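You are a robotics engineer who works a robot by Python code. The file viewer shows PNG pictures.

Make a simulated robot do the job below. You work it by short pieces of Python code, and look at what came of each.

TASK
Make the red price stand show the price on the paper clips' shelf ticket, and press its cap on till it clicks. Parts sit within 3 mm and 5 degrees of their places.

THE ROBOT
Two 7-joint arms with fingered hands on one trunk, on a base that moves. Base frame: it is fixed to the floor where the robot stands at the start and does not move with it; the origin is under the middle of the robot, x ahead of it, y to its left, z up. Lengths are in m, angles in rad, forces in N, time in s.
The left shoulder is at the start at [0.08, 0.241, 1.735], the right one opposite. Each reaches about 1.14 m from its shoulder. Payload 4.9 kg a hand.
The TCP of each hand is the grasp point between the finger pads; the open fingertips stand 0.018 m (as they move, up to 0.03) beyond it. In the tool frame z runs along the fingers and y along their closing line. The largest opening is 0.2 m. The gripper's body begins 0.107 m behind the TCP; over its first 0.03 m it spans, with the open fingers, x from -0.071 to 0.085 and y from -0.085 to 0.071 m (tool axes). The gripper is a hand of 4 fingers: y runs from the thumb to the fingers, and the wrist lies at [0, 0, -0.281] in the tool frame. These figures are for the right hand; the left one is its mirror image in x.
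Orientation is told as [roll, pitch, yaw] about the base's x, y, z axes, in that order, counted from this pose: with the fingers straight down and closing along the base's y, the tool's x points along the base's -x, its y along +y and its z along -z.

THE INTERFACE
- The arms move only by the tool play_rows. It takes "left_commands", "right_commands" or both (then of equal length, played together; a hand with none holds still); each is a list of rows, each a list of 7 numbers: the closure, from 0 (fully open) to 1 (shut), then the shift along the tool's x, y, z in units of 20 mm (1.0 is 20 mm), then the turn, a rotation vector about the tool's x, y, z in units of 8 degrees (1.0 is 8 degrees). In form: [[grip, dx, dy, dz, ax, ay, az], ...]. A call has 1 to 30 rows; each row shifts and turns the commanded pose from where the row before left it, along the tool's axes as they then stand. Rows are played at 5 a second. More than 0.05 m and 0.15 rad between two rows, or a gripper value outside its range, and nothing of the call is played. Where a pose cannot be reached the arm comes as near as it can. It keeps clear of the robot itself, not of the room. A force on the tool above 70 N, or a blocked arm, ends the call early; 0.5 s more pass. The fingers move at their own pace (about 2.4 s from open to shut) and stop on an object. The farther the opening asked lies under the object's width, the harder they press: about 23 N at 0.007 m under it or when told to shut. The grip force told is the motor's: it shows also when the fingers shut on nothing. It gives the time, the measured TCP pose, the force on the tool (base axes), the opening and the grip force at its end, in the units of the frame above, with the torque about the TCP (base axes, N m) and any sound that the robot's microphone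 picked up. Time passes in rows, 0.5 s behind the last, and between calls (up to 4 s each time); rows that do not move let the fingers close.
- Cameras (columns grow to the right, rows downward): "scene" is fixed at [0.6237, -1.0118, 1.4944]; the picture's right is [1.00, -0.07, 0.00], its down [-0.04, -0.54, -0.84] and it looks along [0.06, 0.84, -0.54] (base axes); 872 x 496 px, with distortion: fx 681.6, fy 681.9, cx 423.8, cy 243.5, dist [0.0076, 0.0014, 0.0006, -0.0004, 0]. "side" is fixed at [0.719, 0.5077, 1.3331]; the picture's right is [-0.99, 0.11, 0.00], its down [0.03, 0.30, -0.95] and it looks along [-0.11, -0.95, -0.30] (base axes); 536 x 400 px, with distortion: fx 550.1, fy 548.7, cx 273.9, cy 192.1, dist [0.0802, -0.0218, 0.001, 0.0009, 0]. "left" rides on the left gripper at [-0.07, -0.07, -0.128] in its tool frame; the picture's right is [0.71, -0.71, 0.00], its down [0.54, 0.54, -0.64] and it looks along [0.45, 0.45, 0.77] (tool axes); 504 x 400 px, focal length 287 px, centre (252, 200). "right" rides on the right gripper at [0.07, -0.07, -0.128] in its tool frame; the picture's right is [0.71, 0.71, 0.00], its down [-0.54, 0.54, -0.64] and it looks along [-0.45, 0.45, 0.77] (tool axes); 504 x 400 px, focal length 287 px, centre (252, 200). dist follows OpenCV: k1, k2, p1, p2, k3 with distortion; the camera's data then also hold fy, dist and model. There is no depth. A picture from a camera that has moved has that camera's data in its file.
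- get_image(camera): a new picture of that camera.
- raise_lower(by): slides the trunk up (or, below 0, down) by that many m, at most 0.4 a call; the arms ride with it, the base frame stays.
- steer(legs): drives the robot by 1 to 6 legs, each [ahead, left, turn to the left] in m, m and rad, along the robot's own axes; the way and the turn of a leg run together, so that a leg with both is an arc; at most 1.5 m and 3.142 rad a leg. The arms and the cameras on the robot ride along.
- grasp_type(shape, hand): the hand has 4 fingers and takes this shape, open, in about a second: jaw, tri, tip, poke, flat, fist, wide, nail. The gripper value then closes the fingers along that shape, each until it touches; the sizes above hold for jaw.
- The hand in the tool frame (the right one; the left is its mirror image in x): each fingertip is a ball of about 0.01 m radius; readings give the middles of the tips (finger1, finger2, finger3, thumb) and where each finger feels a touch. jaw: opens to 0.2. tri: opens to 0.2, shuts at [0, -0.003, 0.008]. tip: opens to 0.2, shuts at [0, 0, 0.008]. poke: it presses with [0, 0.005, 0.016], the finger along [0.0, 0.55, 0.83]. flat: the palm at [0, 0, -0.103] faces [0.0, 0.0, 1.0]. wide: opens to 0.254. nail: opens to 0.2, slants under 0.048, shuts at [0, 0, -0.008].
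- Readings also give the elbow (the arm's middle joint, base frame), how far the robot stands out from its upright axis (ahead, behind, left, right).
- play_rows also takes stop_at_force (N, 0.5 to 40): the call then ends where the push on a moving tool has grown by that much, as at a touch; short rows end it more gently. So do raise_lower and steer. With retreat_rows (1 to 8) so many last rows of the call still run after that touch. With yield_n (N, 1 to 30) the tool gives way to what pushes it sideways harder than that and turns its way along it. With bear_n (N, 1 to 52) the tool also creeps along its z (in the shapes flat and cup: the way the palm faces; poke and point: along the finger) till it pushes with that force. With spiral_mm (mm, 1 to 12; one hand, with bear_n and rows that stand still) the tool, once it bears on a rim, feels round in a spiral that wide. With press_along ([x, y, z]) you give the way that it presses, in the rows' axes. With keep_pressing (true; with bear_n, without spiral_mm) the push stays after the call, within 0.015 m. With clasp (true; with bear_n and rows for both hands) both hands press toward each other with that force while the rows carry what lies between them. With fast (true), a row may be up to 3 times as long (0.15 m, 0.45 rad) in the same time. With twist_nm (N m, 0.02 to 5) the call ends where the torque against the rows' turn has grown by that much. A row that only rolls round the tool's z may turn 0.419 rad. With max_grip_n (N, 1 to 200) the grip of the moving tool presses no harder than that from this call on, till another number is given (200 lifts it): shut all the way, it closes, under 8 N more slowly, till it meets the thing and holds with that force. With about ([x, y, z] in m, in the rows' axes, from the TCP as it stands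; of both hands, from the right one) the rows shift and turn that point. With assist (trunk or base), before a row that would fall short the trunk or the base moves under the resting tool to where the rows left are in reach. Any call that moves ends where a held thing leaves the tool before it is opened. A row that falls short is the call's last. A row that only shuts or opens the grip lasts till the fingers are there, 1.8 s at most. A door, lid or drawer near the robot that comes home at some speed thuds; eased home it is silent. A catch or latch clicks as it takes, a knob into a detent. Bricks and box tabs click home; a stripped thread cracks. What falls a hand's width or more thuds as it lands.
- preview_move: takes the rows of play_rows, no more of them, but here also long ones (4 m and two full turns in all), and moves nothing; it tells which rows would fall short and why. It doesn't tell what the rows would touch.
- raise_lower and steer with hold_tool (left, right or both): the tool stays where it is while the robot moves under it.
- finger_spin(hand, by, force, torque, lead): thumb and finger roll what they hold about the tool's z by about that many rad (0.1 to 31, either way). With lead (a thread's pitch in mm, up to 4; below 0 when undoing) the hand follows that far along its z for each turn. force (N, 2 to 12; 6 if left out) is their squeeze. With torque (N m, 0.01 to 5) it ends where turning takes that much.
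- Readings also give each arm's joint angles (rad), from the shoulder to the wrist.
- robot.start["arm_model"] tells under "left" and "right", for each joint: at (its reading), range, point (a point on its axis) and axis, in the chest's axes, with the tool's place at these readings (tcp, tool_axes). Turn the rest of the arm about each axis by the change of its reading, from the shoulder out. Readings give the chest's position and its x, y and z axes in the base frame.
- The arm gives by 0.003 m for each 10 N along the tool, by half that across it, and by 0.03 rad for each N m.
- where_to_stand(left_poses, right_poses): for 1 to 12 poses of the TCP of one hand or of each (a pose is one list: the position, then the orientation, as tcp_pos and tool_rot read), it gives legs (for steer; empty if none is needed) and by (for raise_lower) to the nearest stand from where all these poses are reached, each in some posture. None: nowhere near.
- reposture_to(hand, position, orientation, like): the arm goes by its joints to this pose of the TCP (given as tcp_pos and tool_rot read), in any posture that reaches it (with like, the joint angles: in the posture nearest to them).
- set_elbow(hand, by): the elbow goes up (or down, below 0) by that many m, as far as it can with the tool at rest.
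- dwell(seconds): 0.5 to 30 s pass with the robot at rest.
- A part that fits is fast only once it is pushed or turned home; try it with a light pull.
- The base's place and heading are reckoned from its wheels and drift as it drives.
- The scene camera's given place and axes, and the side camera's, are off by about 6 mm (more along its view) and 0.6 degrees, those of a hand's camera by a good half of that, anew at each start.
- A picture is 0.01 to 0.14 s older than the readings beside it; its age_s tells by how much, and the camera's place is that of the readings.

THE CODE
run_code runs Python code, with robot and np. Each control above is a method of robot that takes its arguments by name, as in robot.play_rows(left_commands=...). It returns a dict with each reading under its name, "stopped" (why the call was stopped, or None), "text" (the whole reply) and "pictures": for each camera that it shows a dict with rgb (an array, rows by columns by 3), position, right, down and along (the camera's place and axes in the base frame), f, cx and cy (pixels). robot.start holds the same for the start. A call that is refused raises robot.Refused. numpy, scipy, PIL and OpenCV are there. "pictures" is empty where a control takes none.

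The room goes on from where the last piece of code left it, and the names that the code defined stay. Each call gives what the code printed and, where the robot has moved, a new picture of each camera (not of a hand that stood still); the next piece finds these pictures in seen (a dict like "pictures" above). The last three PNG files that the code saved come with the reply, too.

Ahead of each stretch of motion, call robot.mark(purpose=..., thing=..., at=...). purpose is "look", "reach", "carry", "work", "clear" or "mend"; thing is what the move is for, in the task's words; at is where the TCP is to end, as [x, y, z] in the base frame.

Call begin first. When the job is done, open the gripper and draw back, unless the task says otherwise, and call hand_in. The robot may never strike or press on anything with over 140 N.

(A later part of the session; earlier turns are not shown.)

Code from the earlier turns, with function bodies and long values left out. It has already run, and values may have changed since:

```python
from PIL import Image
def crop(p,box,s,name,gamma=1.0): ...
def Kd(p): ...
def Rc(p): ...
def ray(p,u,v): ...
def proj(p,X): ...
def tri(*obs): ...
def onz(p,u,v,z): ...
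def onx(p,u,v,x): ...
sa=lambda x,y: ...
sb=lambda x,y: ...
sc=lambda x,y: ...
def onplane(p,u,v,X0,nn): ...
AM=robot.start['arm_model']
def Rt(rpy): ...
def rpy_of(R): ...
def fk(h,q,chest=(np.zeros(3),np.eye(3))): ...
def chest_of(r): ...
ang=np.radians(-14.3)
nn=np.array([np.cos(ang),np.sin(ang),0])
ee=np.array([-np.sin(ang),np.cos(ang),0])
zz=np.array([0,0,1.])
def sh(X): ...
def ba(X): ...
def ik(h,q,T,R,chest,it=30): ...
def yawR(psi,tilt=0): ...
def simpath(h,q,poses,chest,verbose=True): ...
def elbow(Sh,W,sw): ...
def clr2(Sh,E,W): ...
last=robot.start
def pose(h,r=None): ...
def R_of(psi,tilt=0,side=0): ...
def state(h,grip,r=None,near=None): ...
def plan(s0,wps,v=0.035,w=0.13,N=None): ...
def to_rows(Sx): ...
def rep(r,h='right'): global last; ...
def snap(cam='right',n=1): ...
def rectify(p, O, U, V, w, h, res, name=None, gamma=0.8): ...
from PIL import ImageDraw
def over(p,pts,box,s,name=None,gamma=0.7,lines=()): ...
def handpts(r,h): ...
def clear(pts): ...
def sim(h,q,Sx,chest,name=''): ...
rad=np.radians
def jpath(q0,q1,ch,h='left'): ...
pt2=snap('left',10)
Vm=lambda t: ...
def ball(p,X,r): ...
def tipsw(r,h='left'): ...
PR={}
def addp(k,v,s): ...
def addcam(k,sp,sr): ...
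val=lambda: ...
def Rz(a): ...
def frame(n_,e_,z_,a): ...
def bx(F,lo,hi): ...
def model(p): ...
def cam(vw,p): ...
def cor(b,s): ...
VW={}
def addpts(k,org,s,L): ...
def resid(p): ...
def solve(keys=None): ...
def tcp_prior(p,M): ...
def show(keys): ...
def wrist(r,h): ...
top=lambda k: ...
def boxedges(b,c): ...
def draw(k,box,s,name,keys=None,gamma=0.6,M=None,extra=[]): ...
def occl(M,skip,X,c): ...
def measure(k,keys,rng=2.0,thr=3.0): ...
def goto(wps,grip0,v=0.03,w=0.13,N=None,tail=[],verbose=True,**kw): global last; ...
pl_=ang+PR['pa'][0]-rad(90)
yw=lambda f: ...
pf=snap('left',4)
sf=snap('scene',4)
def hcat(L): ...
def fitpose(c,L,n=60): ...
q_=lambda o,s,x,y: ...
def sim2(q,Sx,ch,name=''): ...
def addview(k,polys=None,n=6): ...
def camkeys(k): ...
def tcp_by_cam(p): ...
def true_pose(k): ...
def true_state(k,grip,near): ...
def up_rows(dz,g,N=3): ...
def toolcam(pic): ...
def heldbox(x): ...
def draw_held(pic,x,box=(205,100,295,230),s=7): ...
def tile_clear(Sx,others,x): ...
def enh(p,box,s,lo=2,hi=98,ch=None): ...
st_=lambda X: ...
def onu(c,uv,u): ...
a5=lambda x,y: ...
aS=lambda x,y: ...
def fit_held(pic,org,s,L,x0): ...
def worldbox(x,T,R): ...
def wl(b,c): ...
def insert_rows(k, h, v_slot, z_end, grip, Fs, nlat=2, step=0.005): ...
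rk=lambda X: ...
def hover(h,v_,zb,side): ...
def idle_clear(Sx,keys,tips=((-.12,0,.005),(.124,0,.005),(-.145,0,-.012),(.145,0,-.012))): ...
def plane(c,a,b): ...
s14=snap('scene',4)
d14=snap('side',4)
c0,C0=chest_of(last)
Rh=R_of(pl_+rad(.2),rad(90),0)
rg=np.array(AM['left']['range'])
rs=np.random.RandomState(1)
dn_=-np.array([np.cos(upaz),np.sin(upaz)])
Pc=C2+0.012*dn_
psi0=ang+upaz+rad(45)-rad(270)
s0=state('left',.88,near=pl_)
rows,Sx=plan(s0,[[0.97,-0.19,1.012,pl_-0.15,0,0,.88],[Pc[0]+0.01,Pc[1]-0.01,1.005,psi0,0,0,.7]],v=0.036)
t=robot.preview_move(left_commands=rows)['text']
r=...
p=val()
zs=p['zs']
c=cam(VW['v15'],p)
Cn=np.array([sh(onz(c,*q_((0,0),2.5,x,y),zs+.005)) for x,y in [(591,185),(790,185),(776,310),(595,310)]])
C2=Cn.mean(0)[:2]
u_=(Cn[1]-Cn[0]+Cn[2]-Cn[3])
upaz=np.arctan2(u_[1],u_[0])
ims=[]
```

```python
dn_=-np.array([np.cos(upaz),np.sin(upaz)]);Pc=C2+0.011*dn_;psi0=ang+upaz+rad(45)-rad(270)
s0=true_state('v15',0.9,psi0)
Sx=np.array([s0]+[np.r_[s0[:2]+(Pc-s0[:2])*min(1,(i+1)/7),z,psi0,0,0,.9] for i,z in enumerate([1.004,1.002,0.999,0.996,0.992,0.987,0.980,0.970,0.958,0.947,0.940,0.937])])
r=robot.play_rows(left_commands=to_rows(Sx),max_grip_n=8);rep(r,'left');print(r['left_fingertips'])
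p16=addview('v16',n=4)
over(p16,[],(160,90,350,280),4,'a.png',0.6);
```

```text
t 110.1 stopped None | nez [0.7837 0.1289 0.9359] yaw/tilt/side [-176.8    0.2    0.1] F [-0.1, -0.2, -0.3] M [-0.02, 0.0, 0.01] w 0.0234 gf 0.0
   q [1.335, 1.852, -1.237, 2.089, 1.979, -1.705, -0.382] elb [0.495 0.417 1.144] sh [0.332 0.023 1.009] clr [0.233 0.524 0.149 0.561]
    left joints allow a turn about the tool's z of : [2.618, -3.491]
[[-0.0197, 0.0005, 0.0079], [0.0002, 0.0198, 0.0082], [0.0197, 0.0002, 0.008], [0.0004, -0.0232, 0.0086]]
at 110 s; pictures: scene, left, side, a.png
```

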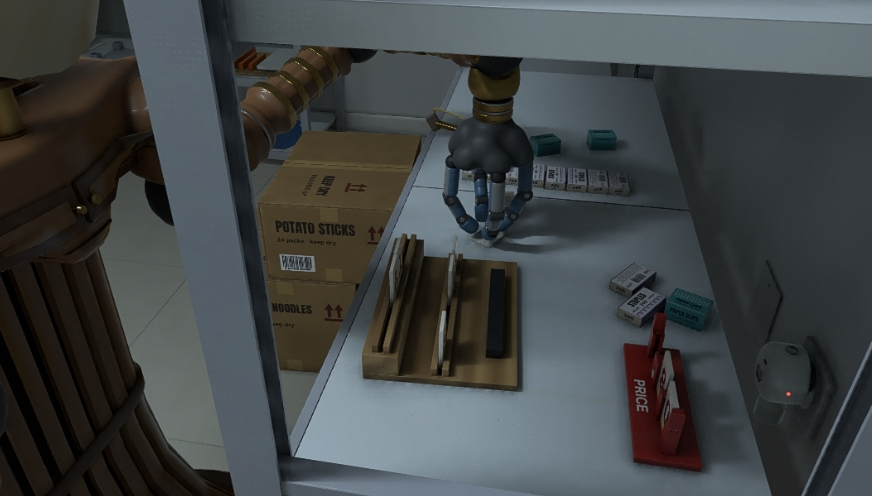

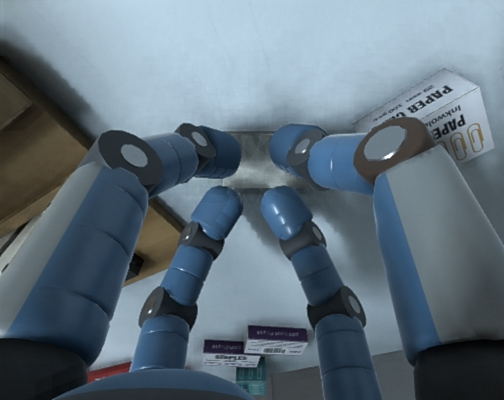

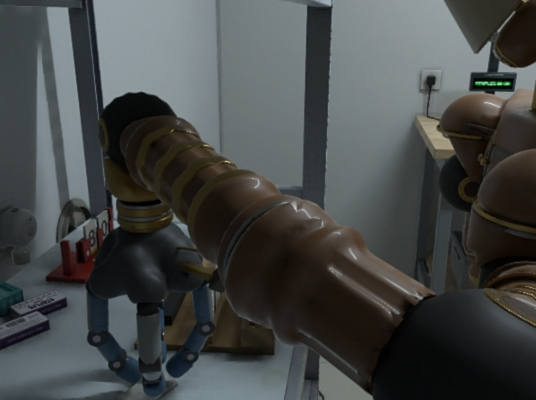

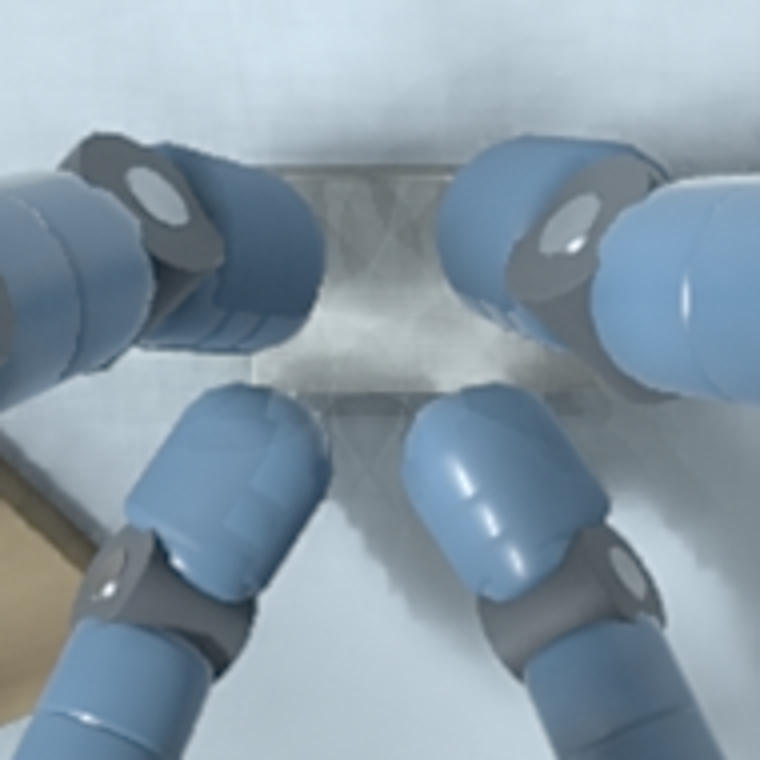

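```python
c=cam(VW['v16'],val());T,R=true_pose('v16');U=ba([np.cos(upaz),np.sin(upaz),0]);Wd=np.cross(zz,U)
for nm,x,y in [('near edge',385,175),('far edge',370,393),('bottom end',252,375)]:
    X=onz(c,*q_((160,90),4,x,y),zs+.005)-T;print(nm,round(X@U*1e3,1),round(X@Wd*1e3,1))
print([(round((R@t)@U*1e3,1),round((R@t)@Wd*1e3,1)) for t in np.array(last['left_fingertips'])],sh(T))
r=robot.play_rows(left_commands=up_rows(-0.016,0.9,5),stop_at_force=2.0);rep(r,'left');print(r['left_fingertips'])
p17=addview('v17',n=4)
```

```text
near edge 2.2 19.3
far edge 0.1 -20.2
bottom end -19.2 -16.5
[(np.float64(-14.3), np.float64(13.5)), (np.float64(-13.8), np.float64(-14.2)), (np.float64(13.8), np.float64(-14.1)), (np.float64(16.7), np.float64(16.1))] [0.7833 0.1286 0.9361]
t 111.7 stopped stopped in row 5 (left hand): the force on the tool changed by as much as was asked; the commanded pose now lies on the row's line, as far along as the tool got | nez [0.7836 0.1269 0.9245] yaw/tilt/side [-176.8    0.2    0.1] F [-0.1, -0.7, -0.2] M [0.0, -0.01, 0.0] w 0.0198 gf 0.0
   q [1.335, 1.834, -1.253, 2.105, 1.958, -1.696, -0.375] elb [0.494 0.418 1.138] sh [0.332 0.023 1.009] clr [0.24  0.524 0.162 0.56 ]
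    left joints allow a turn about the tool's z of : [2.618, -3.491]
    stopped in row 5 (left hand) : the force on the tool changed by as much as was asked; the commanded pose now lies on the row's line, as far along as the tool got
[[-0.0197, 0.0005, 0.0079], [0.0002, 0.0198, 0.0082], [0.019, -0.0004, 0.0083], [0.0002, -0.0204, 0.0079]]
at 112 s; pictures: scene, left, side
```

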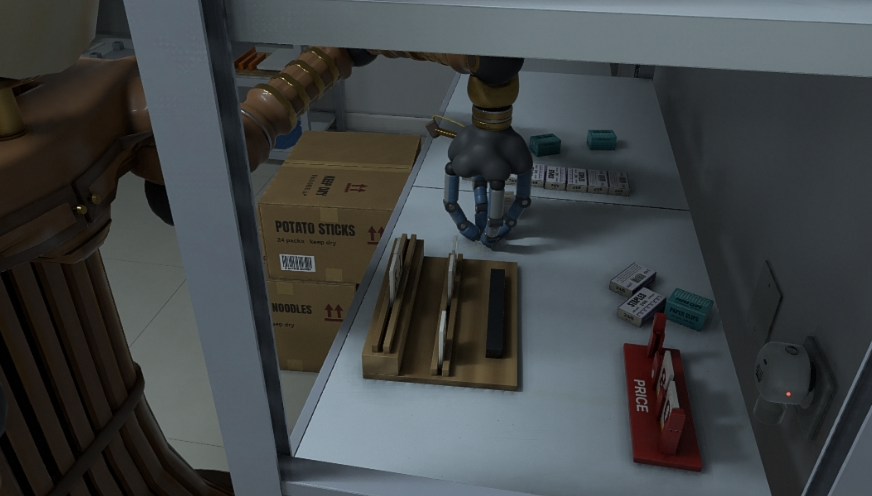

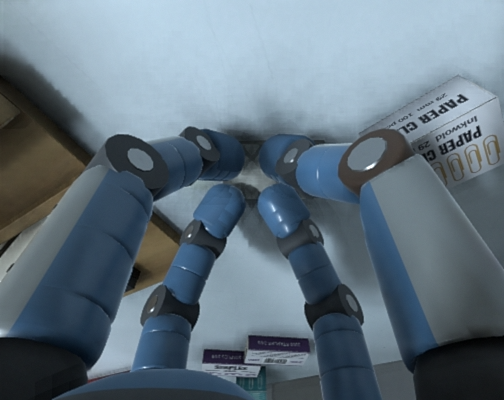

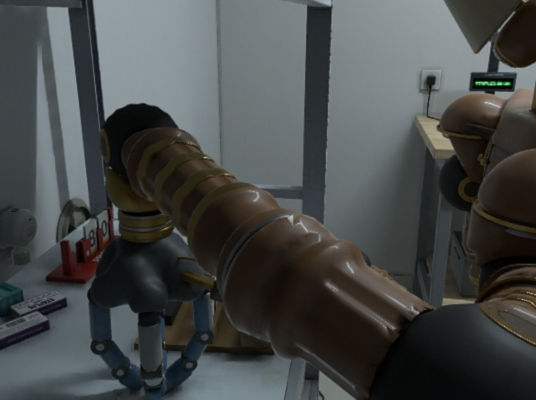

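```python
turn=rad(192)-upaz;psi1=psi0+turn;print(np.degrees(turn),np.degrees(psi1))
s0=state('left',.9,near=psi0);z=s0[2]
rows,Sx=plan(s0,[[0.74,0.133,z,psi0+turn*.38,s0[4],s0[5],.9],[0.68,0.16,z,psi1,s0[4],s0[5],.9]],w=0.135)
sim2(last['left_joint angles'],Sx,chest_of(last));print(len(rows))
t=robot.preview_move(left_commands=rows)['text'];print(t[:60])
if t.startswith('every'):
    robot.mark(purpose="mend",thing="fallen digit tile 2",at=list(map(float,ba([0.632,0.16,0.924]))))
    r=robot.play_rows(left_commands=[[0.9,0,0,0,0,0,0]]*2+rows,bear_n=4.0,keep_pressing=True);rep(r,'left');print(r['left_fingertips'])
    p18=addview('v18',n=4);s18=snap('scene',4)
    hcat([over(p17,[],(170,90,340,260),3.5,None,0.5),over(p18,[],(170,90,340,260),3.5,None,0.5),over(s18,[],(385,170,475,260),5,None,0.5)]).save('a.png')
```

```text
129.63781244172026 -47.29999999999998
       [ 1.7   2.14 -1.28  2.32  2.17 -1.38  1.69] err 0.000 elb [0.34 0.39 1.26] z 1.14-1.26 min clr [0.23  0.524 0.126 0.556]
19
every row is in reach
left fingertips at the last pose, as n
t 116.3 stopped None | nez [0.6806 0.16   0.9239] yaw/tilt/side [-47.4   0.1   0. ] F [1.4, -0.7, 6.1] M [0.01, -0.12, -0.03] w 0.0201 gf 0.1
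   q [1.719, 2.136, -1.274, 2.323, 2.173, -1.384, 1.681] elb [0.338 0.391 1.26 ] sh [0.331 0.022 1.009] clr [0.29  0.524 0.128 0.583]
    left_still pressing with : 4
    left_touch : [[-0.0179, 0.0051, 0.0192], [-0.0041, 0.0174, 0.0191], None, None]
    left joints allow a turn about the tool's z of : [4.887, -1.222]
[[-0.0197, 0.0005, 0.0079], [-0.0002, 0.019, 0.0077], [0.0201, 0.0004, 0.0085], [0.0004, -0.0186, 0.0085]]
at 116 s; pictures: scene, left, side, a.png
```

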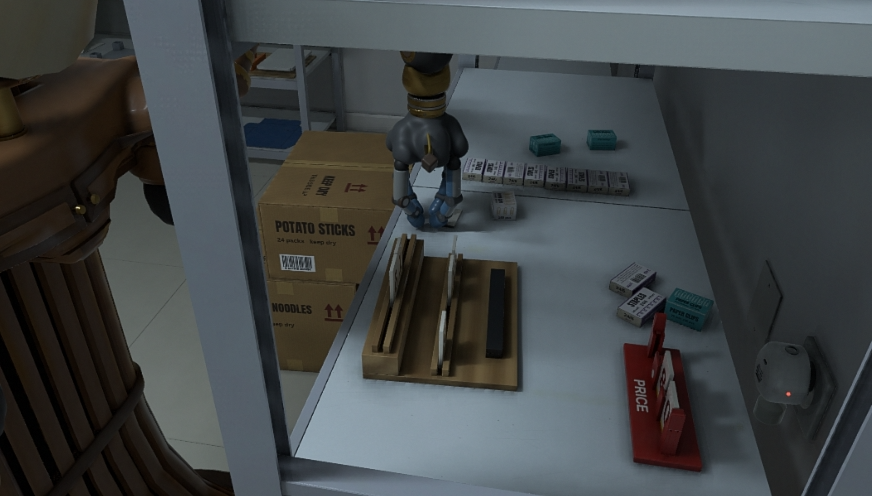

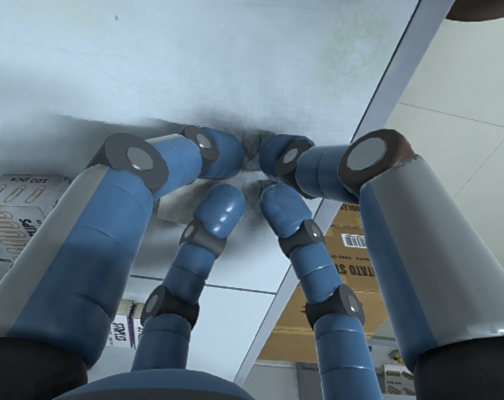

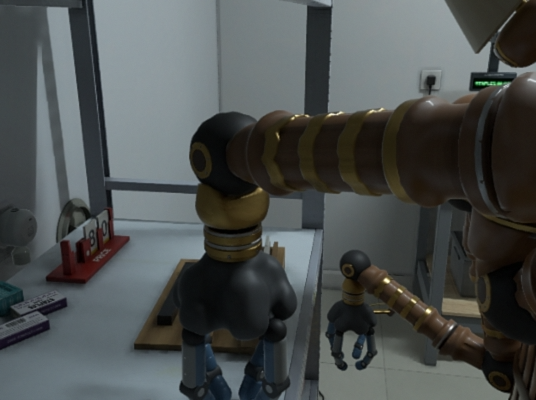

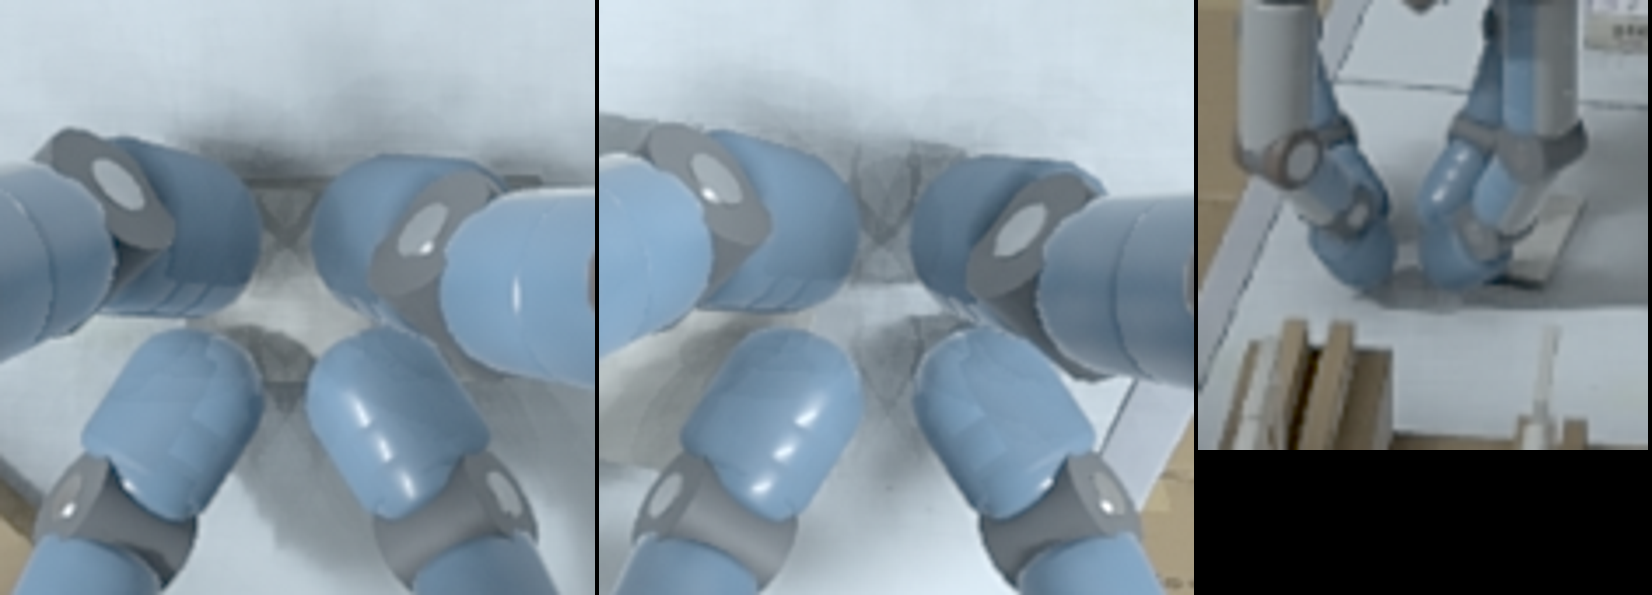

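```python
p18=addview('v18',n=8);s18=snap('scene',8)
hcat([over(p18,[],(140,120,270,250),6,None,0.6),over(s18,[],(420,195,475,240),14,None,0.55)]).save('a.png')
```

```text
at 116 s; pictures: a.png
```

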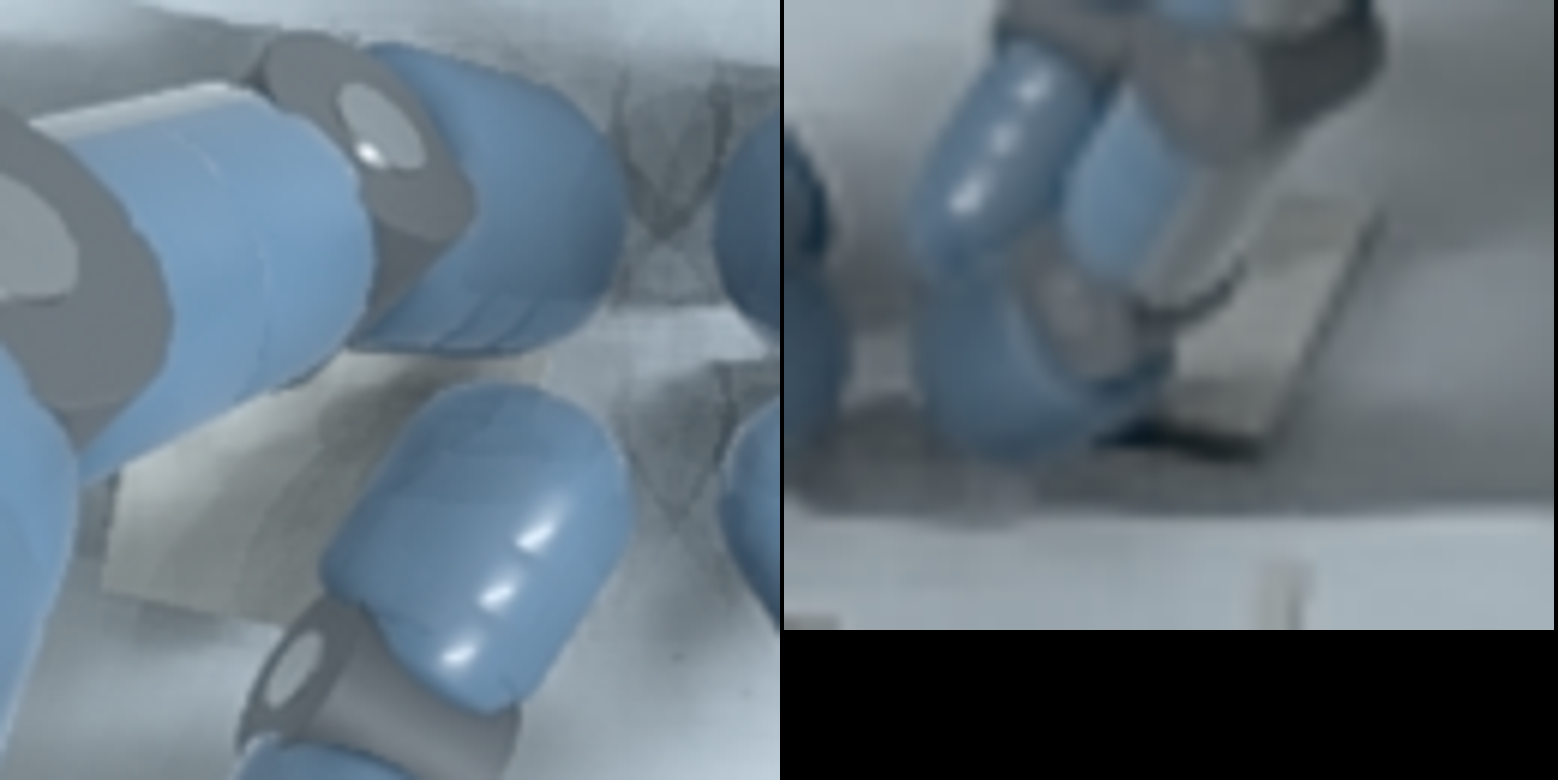

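```python
c=cam(VW['v18'],val());cS=cam(VW['scene'],val())
print([sh(onz(c,*q_((140,120),6,x,y),0.9075))[:2].round(4) for x,y in [(100,592),(120,470),(290,622),(548,358),(540,385)]])
print([sh(onz(cS,*q_((420,195),14,x-784,y),0.909))[:2].round(4) for x,y in [(1376,203),(1262,432),(1110,422),(1290,195)]])
T,R=pose('left');print([sh(T+R@np.array(t))[:2].round(4) for t in last['left_touch'][:2]])
```

```text
[array([0.7353, 0.2118]), array([0.7331, 0.1928]), array([0.7138, 0.2121]), array([0.6907, 0.1686]), array([0.691 , 0.1721])]
[array([0.7336, 0.2108]), array([0.7274, 0.1529]), array([0.709 , 0.1522]), array([0.7227, 0.2111])]
[array([0.6984, 0.1545]), array([0.6935, 0.1723])]
at 116 s; pictures: none, as the robot has not moved
```

```python
p=val();c15=cam(VW['v15'],p);cF=cam(dict(pic=sf,corr=['scene'],old=True),p)
for nm,a,b in [('top -n,-e',(858,170),(572,372)),('top +n,-e',(933,305),(683,375))]:
    X,e_=tri((c15,*q_((0,0),2.5,*a)),(cF,*q_((380,130),5,*b)));print(nm,sh(X),e_)
print('bottom',[sh(onz(cF,*q_((380,130),5,x,y),zs)) for x,y in [(570,447),(678,451)]],'far top',[sh(onz(cF,*q_((380,130),5,x,y),.937)) for x,y in [(565,312),(668,314)]])
c17=cam(VW['v16'],p);print('v16 box foot',[sh(onz(c17,x,y,zs)) for x,y in [(355,120),(447,68)]])
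print('staples',[sh(onz(cF,x,y,zs)) for x,y in [(463,180),(629,195)]])
```

```text
top -n,-e [0.7855 0.1884 0.9336] [0.0055, 0.0055]
top +n,-e [0.8268 0.1958 0.9341] [0.0008, 0.0008]
bottom [array([0.791 , 0.1923, 0.9051]), array([0.8277, 0.1957, 0.9051])] far top [array([0.7842, 0.2304, 0.937 ]), array([0.8197, 0.2348, 0.937 ])]
v16 box foot [array([0.7885, 0.1925, 0.9051]), array([0.7823, 0.2414, 0.9051])]
staples [array([0.7204, 0.3299, 0.9051]), array([1.0261, 0.3198, 0.9051])]
at 116 s; pictures: none, as the robot has not moved
```

```python
s0=state('left',.9,near=psi1)
g=s0.copy();g[0]-=0.022;g[1]+=0.013
rows,Sx=plan(s0,[g],N=5)
r=robot.play_rows(left_commands=rows,bear_n=4.0);rep(r,'left')
# rise, and start toward the tile's far side
psi2=ang+rad(83)+rad(45)-rad(180);print(np.degrees(psi2))
s0=state('left',.9,near=psi1)
rows,Sx=plan(s0,[[s0[0],s0[1],0.936,psi1,0,0,.9],[0.69,0.185,0.943,psi1-.15,0,0,.9],[0.732,0.2,0.945,psi2,0,0,.9]],v=0.02)
r=robot.play_rows(left_commands=rows);rep(r,'left')
p19=addview('v19',n=6);s19=snap('scene',6)
hcat([over(p19,[],(230,40,420,250),4,None,0.6),over(s19,[],(400,180,490,250),9,None,0.55)]).save('a.png')
```

```text
t 117.8 stopped None | nez [0.6587 0.1746 0.9243] yaw/tilt/side [-47.4   0.1  -0.1] F [0.9, -0.7, 3.8] M [-0.01, -0.1, -0.05] w 0.0206 gf 0.0
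   q [1.792, 2.108, -1.237, 2.356, 2.173, -1.403, 1.653] elb [0.309 0.398 1.251] sh [0.331 0.023 1.009] clr [0.32  0.524 0.133 0.597]
    left_touch : [None, [-0.0035, 0.0179, 0.0197], None, None]
    left joints allow a turn about the tool's z of : [4.887, -1.396]
-66.3
t 119.6 stopped None | nez [0.7335 0.1997 0.9453] yaw/tilt/side [-66.5   0.    0. ] F [0.7, -0.2, 0.1] M [0.05, -0.03, -0.01] w 0.02 gf 0.1
   q [1.569, 1.885, -1.213, 2.147, 2.028, -1.681, 1.375] elb [0.393 0.436 1.163] sh [0.331 0.023 1.01 ] clr [0.286 0.524 0.134 0.625]
    left joints allow a turn about the tool's z of : [4.363, -1.745]
at 120 s; pictures: scene, left, side, a.png
```

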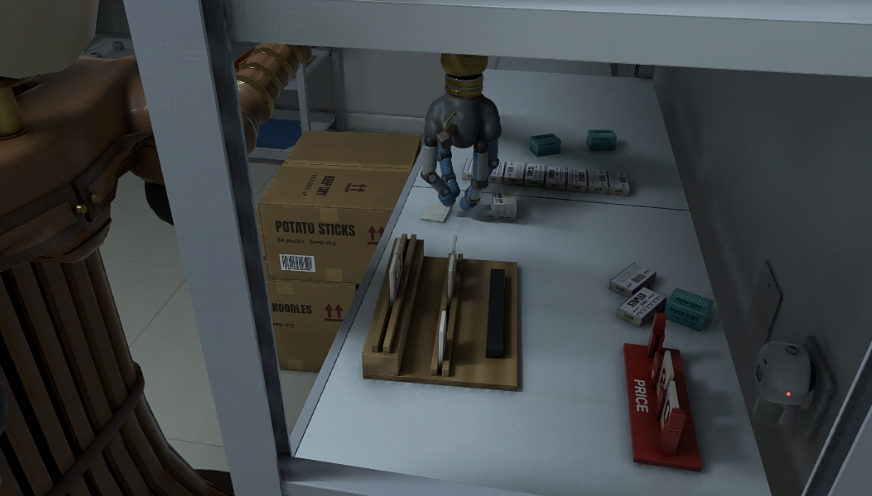

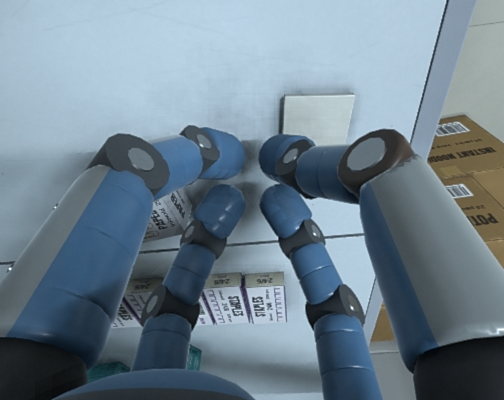

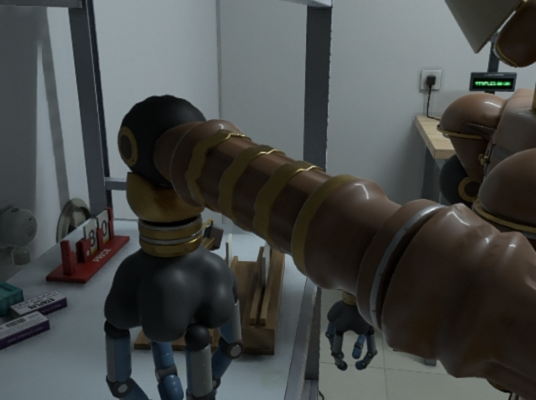

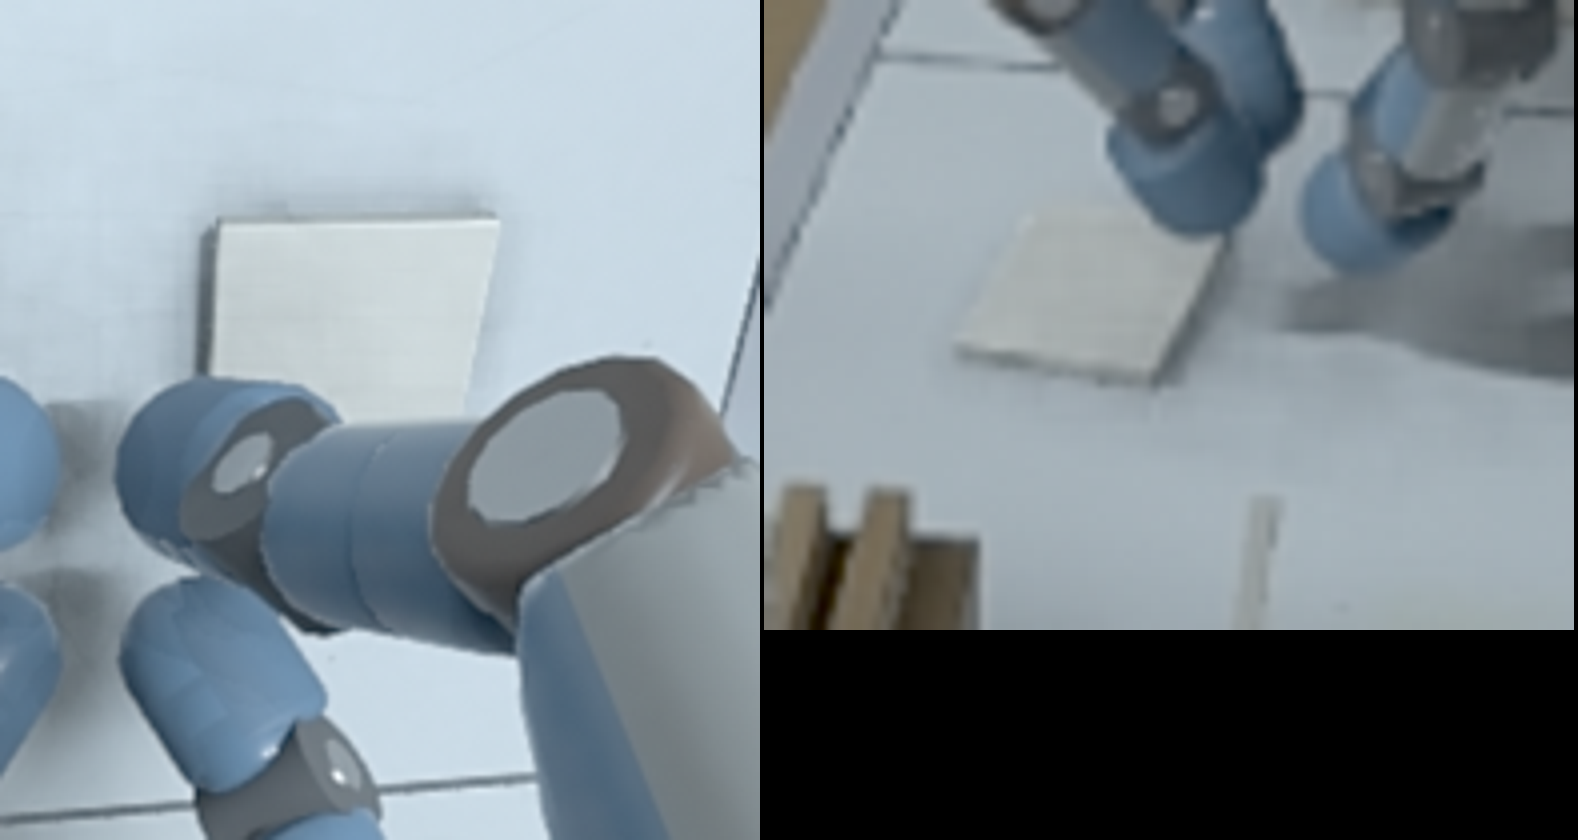

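```python
import inspect
p20=snap('left',3);s20=snap('scene',3);d20=snap('side',3)
print(state('left',0.9,near=rad(-66)))
print({k:last[k] for k in last if k not in('pictures','text')})
Image.fromarray(p20['rgb'].astype(np.uint8)).resize((1008,800),Image.BICUBIC).save('a.png')
Image.fromarray(s20['rgb'].astype(np.uint8)).resize((1744,992),Image.BICUBIC).save('b.png')
Image.fromarray(d20['rgb'].astype(np.uint8)).resize((1072,800),Image.BICUBIC).save('c.png')
print(list(VW.keys()))
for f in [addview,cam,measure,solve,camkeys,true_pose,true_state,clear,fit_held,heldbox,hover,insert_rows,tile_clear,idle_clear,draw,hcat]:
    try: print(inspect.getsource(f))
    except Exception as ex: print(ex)
```

```text
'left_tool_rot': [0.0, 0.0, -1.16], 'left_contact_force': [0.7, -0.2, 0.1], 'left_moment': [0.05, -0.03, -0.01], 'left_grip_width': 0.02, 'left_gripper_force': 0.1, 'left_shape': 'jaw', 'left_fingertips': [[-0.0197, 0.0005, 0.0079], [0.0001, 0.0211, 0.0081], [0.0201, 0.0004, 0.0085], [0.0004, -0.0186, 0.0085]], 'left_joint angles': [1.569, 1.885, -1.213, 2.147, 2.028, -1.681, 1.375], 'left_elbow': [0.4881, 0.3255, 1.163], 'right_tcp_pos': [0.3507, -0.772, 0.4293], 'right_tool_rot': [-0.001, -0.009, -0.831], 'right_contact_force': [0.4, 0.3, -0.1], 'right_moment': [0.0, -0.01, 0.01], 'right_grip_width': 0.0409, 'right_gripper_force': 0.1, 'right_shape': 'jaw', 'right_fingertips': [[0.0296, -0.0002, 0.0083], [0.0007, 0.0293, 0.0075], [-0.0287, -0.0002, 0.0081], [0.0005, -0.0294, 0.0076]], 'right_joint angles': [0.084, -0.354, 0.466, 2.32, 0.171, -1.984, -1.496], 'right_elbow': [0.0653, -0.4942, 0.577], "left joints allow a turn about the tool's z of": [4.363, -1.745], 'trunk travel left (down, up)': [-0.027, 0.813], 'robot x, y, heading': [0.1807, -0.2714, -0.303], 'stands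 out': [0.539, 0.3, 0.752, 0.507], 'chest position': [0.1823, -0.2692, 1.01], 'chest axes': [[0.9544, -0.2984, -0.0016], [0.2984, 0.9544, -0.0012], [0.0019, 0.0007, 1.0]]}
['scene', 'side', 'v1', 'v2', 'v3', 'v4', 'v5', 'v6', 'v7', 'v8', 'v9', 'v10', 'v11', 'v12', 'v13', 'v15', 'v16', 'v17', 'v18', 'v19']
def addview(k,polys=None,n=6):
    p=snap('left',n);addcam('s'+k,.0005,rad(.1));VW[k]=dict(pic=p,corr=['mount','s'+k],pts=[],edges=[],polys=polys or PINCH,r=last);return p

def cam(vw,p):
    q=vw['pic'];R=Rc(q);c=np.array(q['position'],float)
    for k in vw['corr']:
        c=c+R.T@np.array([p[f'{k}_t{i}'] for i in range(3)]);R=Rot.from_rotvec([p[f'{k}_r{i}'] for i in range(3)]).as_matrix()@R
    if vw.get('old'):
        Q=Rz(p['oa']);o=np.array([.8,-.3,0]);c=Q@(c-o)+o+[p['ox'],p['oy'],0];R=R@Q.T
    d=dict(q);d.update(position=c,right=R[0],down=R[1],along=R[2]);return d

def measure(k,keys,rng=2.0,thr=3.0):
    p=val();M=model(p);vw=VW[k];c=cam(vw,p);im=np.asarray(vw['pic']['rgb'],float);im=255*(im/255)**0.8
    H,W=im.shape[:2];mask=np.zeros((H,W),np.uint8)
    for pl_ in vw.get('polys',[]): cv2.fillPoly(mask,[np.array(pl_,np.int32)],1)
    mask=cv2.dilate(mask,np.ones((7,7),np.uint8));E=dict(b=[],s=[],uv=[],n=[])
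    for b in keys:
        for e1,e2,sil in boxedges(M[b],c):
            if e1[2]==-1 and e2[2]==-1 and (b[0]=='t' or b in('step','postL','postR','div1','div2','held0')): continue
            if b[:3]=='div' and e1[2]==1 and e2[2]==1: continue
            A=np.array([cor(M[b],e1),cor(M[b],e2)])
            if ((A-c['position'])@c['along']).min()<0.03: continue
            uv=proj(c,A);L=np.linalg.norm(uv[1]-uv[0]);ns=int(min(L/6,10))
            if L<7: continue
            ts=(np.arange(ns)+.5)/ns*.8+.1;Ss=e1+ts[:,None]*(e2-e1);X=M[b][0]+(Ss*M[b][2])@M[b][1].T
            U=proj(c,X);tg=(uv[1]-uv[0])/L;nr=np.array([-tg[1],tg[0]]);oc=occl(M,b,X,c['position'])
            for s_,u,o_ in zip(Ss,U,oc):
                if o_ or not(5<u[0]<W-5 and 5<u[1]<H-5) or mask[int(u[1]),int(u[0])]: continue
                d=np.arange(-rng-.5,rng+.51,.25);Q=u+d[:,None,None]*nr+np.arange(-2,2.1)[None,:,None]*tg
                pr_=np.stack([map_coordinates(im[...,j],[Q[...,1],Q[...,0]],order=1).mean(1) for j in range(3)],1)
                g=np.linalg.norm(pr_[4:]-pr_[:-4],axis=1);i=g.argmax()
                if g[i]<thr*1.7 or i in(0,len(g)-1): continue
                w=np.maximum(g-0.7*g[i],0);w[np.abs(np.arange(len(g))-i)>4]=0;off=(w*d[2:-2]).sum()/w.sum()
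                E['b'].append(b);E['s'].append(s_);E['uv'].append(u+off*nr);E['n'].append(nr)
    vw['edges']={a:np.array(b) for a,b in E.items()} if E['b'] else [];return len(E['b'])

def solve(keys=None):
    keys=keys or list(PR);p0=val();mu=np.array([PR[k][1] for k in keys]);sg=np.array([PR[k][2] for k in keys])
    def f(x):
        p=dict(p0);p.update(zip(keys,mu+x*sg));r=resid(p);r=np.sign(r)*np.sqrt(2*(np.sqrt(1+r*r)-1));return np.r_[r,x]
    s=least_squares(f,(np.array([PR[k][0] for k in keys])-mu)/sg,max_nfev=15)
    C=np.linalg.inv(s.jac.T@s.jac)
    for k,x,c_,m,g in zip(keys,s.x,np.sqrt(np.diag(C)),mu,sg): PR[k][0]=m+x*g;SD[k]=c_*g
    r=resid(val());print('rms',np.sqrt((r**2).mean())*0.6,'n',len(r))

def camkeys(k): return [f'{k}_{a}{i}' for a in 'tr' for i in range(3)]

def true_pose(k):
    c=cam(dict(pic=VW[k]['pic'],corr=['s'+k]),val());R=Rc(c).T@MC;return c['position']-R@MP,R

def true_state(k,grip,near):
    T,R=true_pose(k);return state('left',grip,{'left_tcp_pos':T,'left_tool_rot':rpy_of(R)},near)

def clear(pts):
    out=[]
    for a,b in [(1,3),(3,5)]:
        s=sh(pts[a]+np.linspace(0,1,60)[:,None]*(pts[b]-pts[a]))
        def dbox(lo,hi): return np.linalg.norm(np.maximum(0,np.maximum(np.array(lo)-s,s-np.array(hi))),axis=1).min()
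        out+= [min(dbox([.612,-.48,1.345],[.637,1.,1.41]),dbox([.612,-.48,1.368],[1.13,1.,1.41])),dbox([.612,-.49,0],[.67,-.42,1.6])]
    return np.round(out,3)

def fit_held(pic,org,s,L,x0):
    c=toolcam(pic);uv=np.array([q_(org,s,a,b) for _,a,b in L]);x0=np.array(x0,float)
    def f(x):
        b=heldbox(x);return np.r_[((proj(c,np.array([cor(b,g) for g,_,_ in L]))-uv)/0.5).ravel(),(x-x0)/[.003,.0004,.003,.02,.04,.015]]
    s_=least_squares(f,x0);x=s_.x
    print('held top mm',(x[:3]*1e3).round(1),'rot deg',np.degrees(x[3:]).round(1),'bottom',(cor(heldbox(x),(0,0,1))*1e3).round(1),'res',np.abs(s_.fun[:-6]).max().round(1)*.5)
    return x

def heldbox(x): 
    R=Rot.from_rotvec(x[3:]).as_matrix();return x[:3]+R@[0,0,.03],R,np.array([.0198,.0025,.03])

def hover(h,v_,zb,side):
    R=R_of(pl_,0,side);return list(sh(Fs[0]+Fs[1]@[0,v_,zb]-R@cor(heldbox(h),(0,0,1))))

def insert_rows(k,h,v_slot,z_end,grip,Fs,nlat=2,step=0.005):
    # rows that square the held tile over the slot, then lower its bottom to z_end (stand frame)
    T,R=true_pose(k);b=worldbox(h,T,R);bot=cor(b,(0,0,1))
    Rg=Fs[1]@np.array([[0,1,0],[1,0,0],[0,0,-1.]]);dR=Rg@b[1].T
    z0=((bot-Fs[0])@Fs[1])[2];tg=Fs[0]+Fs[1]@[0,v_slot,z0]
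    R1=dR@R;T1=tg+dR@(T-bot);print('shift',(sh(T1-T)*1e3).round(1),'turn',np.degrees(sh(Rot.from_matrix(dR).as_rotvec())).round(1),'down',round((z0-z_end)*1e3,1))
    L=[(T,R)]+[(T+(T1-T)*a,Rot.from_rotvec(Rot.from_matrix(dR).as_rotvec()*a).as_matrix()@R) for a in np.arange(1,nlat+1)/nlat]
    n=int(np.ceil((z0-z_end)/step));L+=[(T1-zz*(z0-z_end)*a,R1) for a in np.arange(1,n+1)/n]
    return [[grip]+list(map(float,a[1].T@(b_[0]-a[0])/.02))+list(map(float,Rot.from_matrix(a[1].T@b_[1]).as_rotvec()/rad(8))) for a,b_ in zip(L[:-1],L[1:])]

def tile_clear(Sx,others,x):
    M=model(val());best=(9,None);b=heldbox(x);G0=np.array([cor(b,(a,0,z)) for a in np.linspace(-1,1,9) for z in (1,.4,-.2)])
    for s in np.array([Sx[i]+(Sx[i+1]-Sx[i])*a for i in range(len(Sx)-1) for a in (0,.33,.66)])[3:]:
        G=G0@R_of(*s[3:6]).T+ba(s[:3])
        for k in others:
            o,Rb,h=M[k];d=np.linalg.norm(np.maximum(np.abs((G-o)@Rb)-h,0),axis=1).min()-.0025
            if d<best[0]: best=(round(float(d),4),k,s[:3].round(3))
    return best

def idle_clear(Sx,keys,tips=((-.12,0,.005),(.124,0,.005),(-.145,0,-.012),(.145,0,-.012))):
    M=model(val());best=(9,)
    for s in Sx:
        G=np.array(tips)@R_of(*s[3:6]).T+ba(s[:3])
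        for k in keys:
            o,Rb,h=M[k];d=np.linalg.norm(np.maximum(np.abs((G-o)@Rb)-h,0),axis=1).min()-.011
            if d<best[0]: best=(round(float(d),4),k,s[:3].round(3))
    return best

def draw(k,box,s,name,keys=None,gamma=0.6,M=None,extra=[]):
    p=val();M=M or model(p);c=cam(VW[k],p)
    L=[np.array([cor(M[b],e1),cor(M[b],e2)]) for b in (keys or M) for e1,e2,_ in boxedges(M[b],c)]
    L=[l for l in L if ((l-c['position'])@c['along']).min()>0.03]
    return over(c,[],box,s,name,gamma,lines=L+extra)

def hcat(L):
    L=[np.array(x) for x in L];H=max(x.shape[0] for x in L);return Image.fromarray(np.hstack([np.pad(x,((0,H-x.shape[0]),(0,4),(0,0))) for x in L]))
at 120 s; pictures: a.png, b.png, c.png
```

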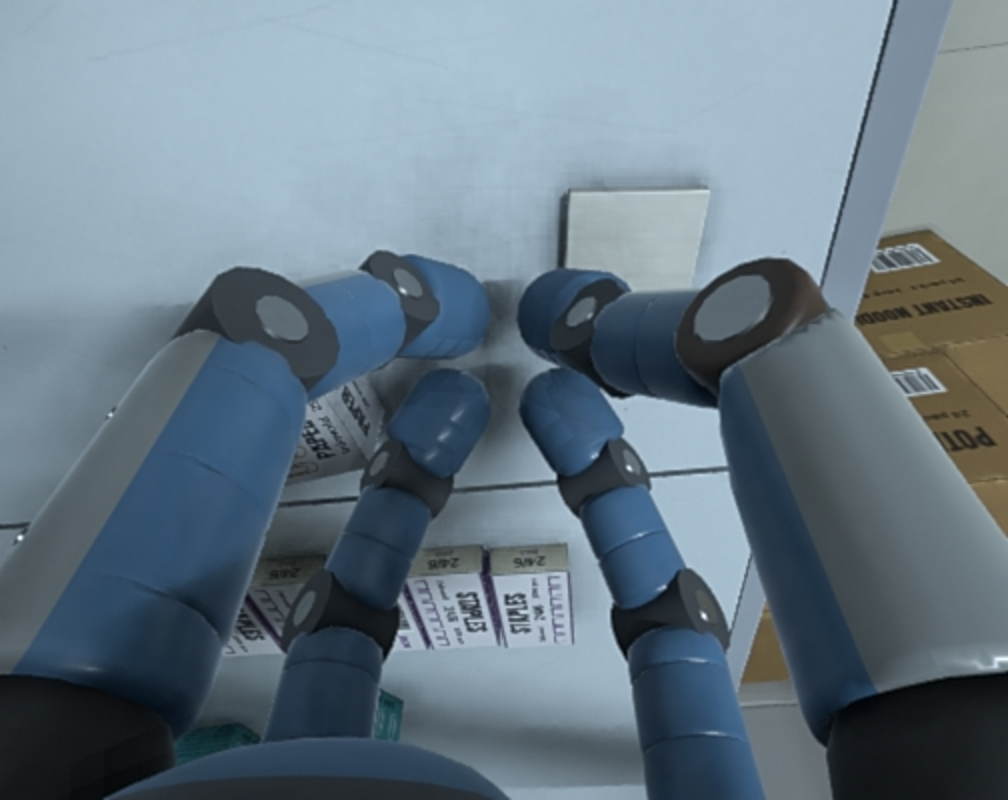

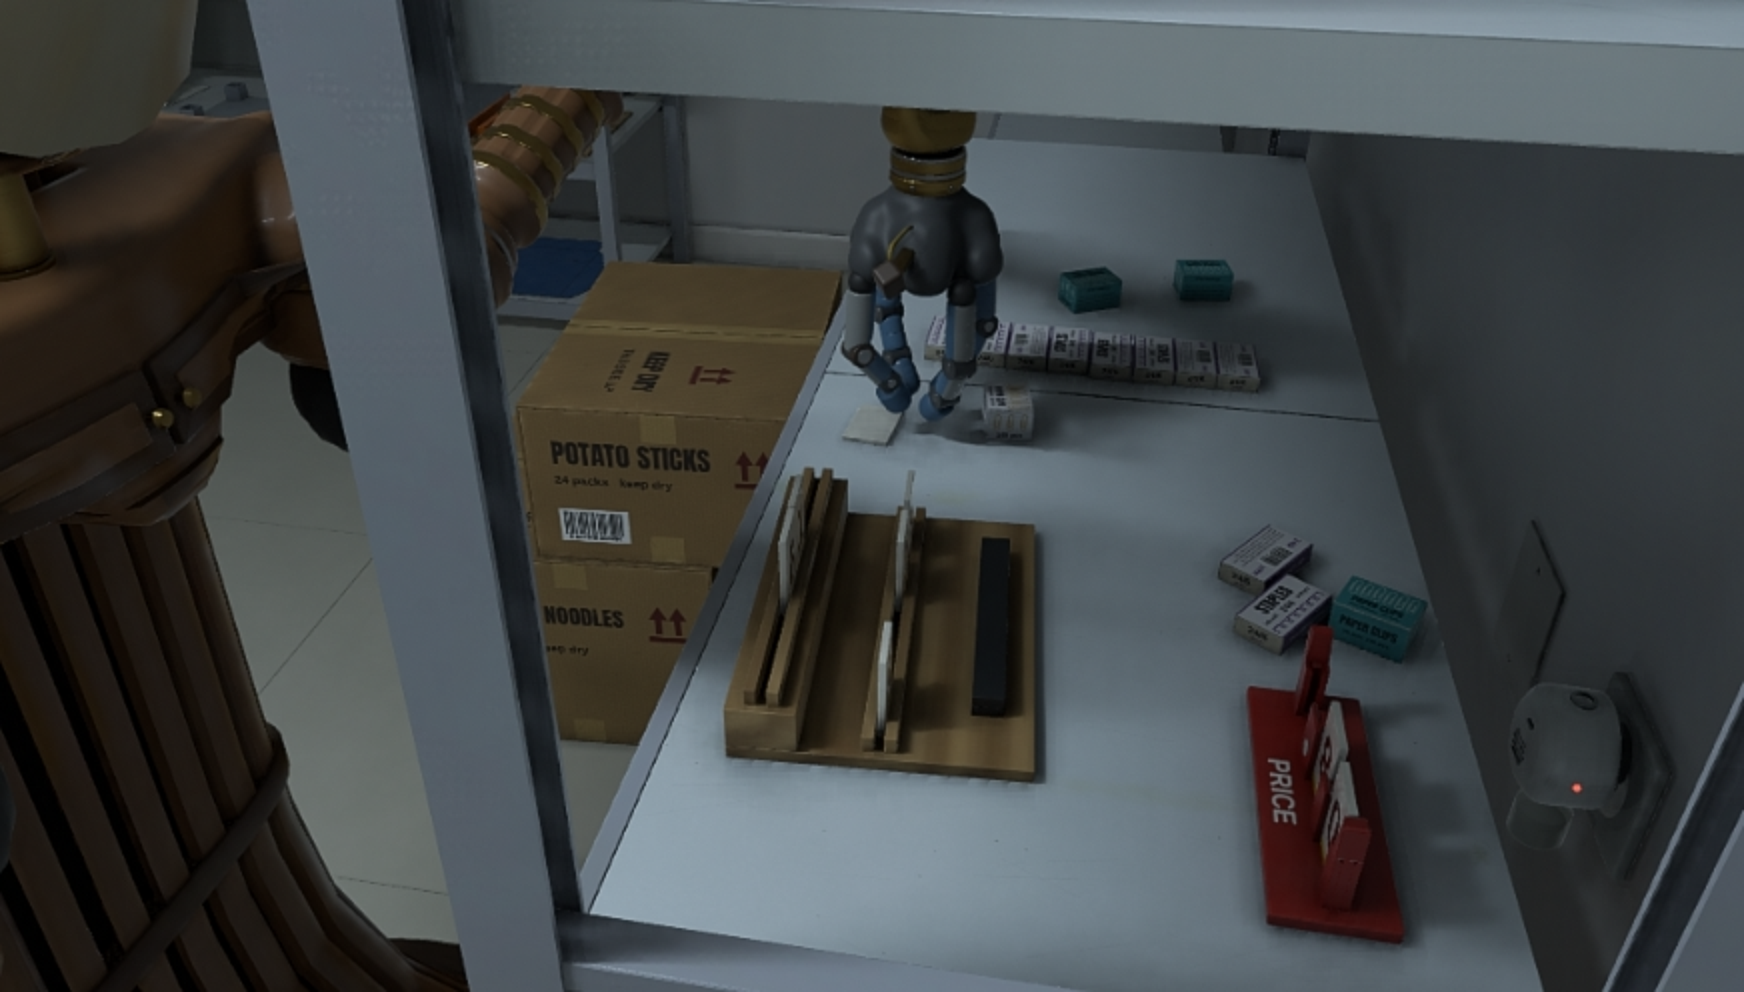

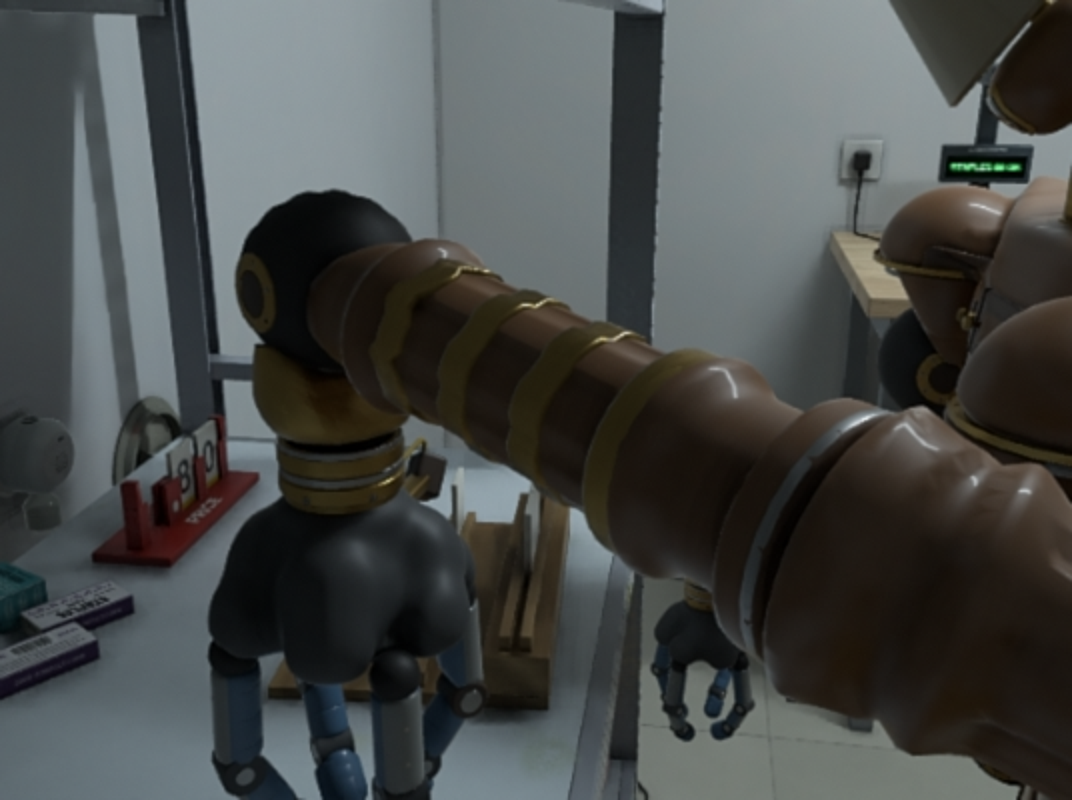

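```python
c19=cam(VW['v19'],val())
zt=0.9075
A=[sh(onz(c19,*q_((230,40),4,x,y),zt)) for x,y in [(219,220),(498,217),(211,372),(464,415)]]
print(np.round(A,4),'width',np.linalg.norm(A[0]-A[1]))
Bs=[sh(onz(cS,*q_((400,180),9,x-764,y),zt)) for x,y in [(957,345),(1153,372),(1032,207),(1230,232)]]
print(np.round(Bs,4),np.mean(Bs,0))
d=A[0]-A[1];print('end az',np.degrees(np.arctan2(d[1],d[0]))+90,'sides',[np.degrees(np.arctan2(*(A[i+2]-A[i])[[1,0]])) for i in (0,1)])
print([np.degrees(np.arctan2(*(Bs[i+2]-Bs[i])[[1,0]])) for i in (0,1)])
print('cam',sh(c19['position']),sh(p20['position']),[ (k,round(PR[k][0],4)) for k in camkeys('sv19')])
im=rectify(c19,ba([.58,.32,zt]),nn,-ee,.2,.22,.00025)
I=Image.fromarray(im);d_=ImageDraw.Draw(I)
for n_ in np.arange(.6,.78,.02): d_.line([(n_-.58)/.00025,0,(n_-.58)/.00025,12],fill='red');d_.text(((n_-.58)/.00025+2,12),'%.2f'%n_,fill='red')
for e_ in np.arange(.12,.32,.02): d_.line([0,(.32-e_)/.00025,12,(.32-e_)/.00025],fill='red');d_.text((14,(.32-e_)/.00025),'%.2f'%e_,fill='red')
I.save('a.png')
crop(p20,(400,0,504,140),8,'b.png')
crop(d20,(250,280,350,400),8,'c.png',0.7)
```

```text
[[0.7091 0.1644 0.9075]
 [0.6705 0.1688 0.9075]
 [0.7115 0.1874 0.9075]
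 [0.6727 0.1997 0.9075]] width 0.03876655846812703
[[0.6681 0.1711 0.9075]
 [0.7066 0.1673 0.9075]
 [0.673  0.2274 0.9075]
 [0.7131 0.2238 0.9075]] [0.6902 0.1974 0.9075]
end az 83.44782127253735 sides [np.float64(83.97001072618022), np.float64(86.09683156404779)]
[np.float64(85.07444580719716), np.float64(83.3557207561174)]
cam [0.7197 0.1044 1.0676] [0.7195 0.1025 1.0719] [('sv19_t0', 0), ('sv19_t1', 0), ('sv19_t2', 0), ('sv19_r0', 0), ('sv19_r1', 0), ('sv19_r2', 0)]
at 120 s; pictures: a.png, b.png, c.png
```

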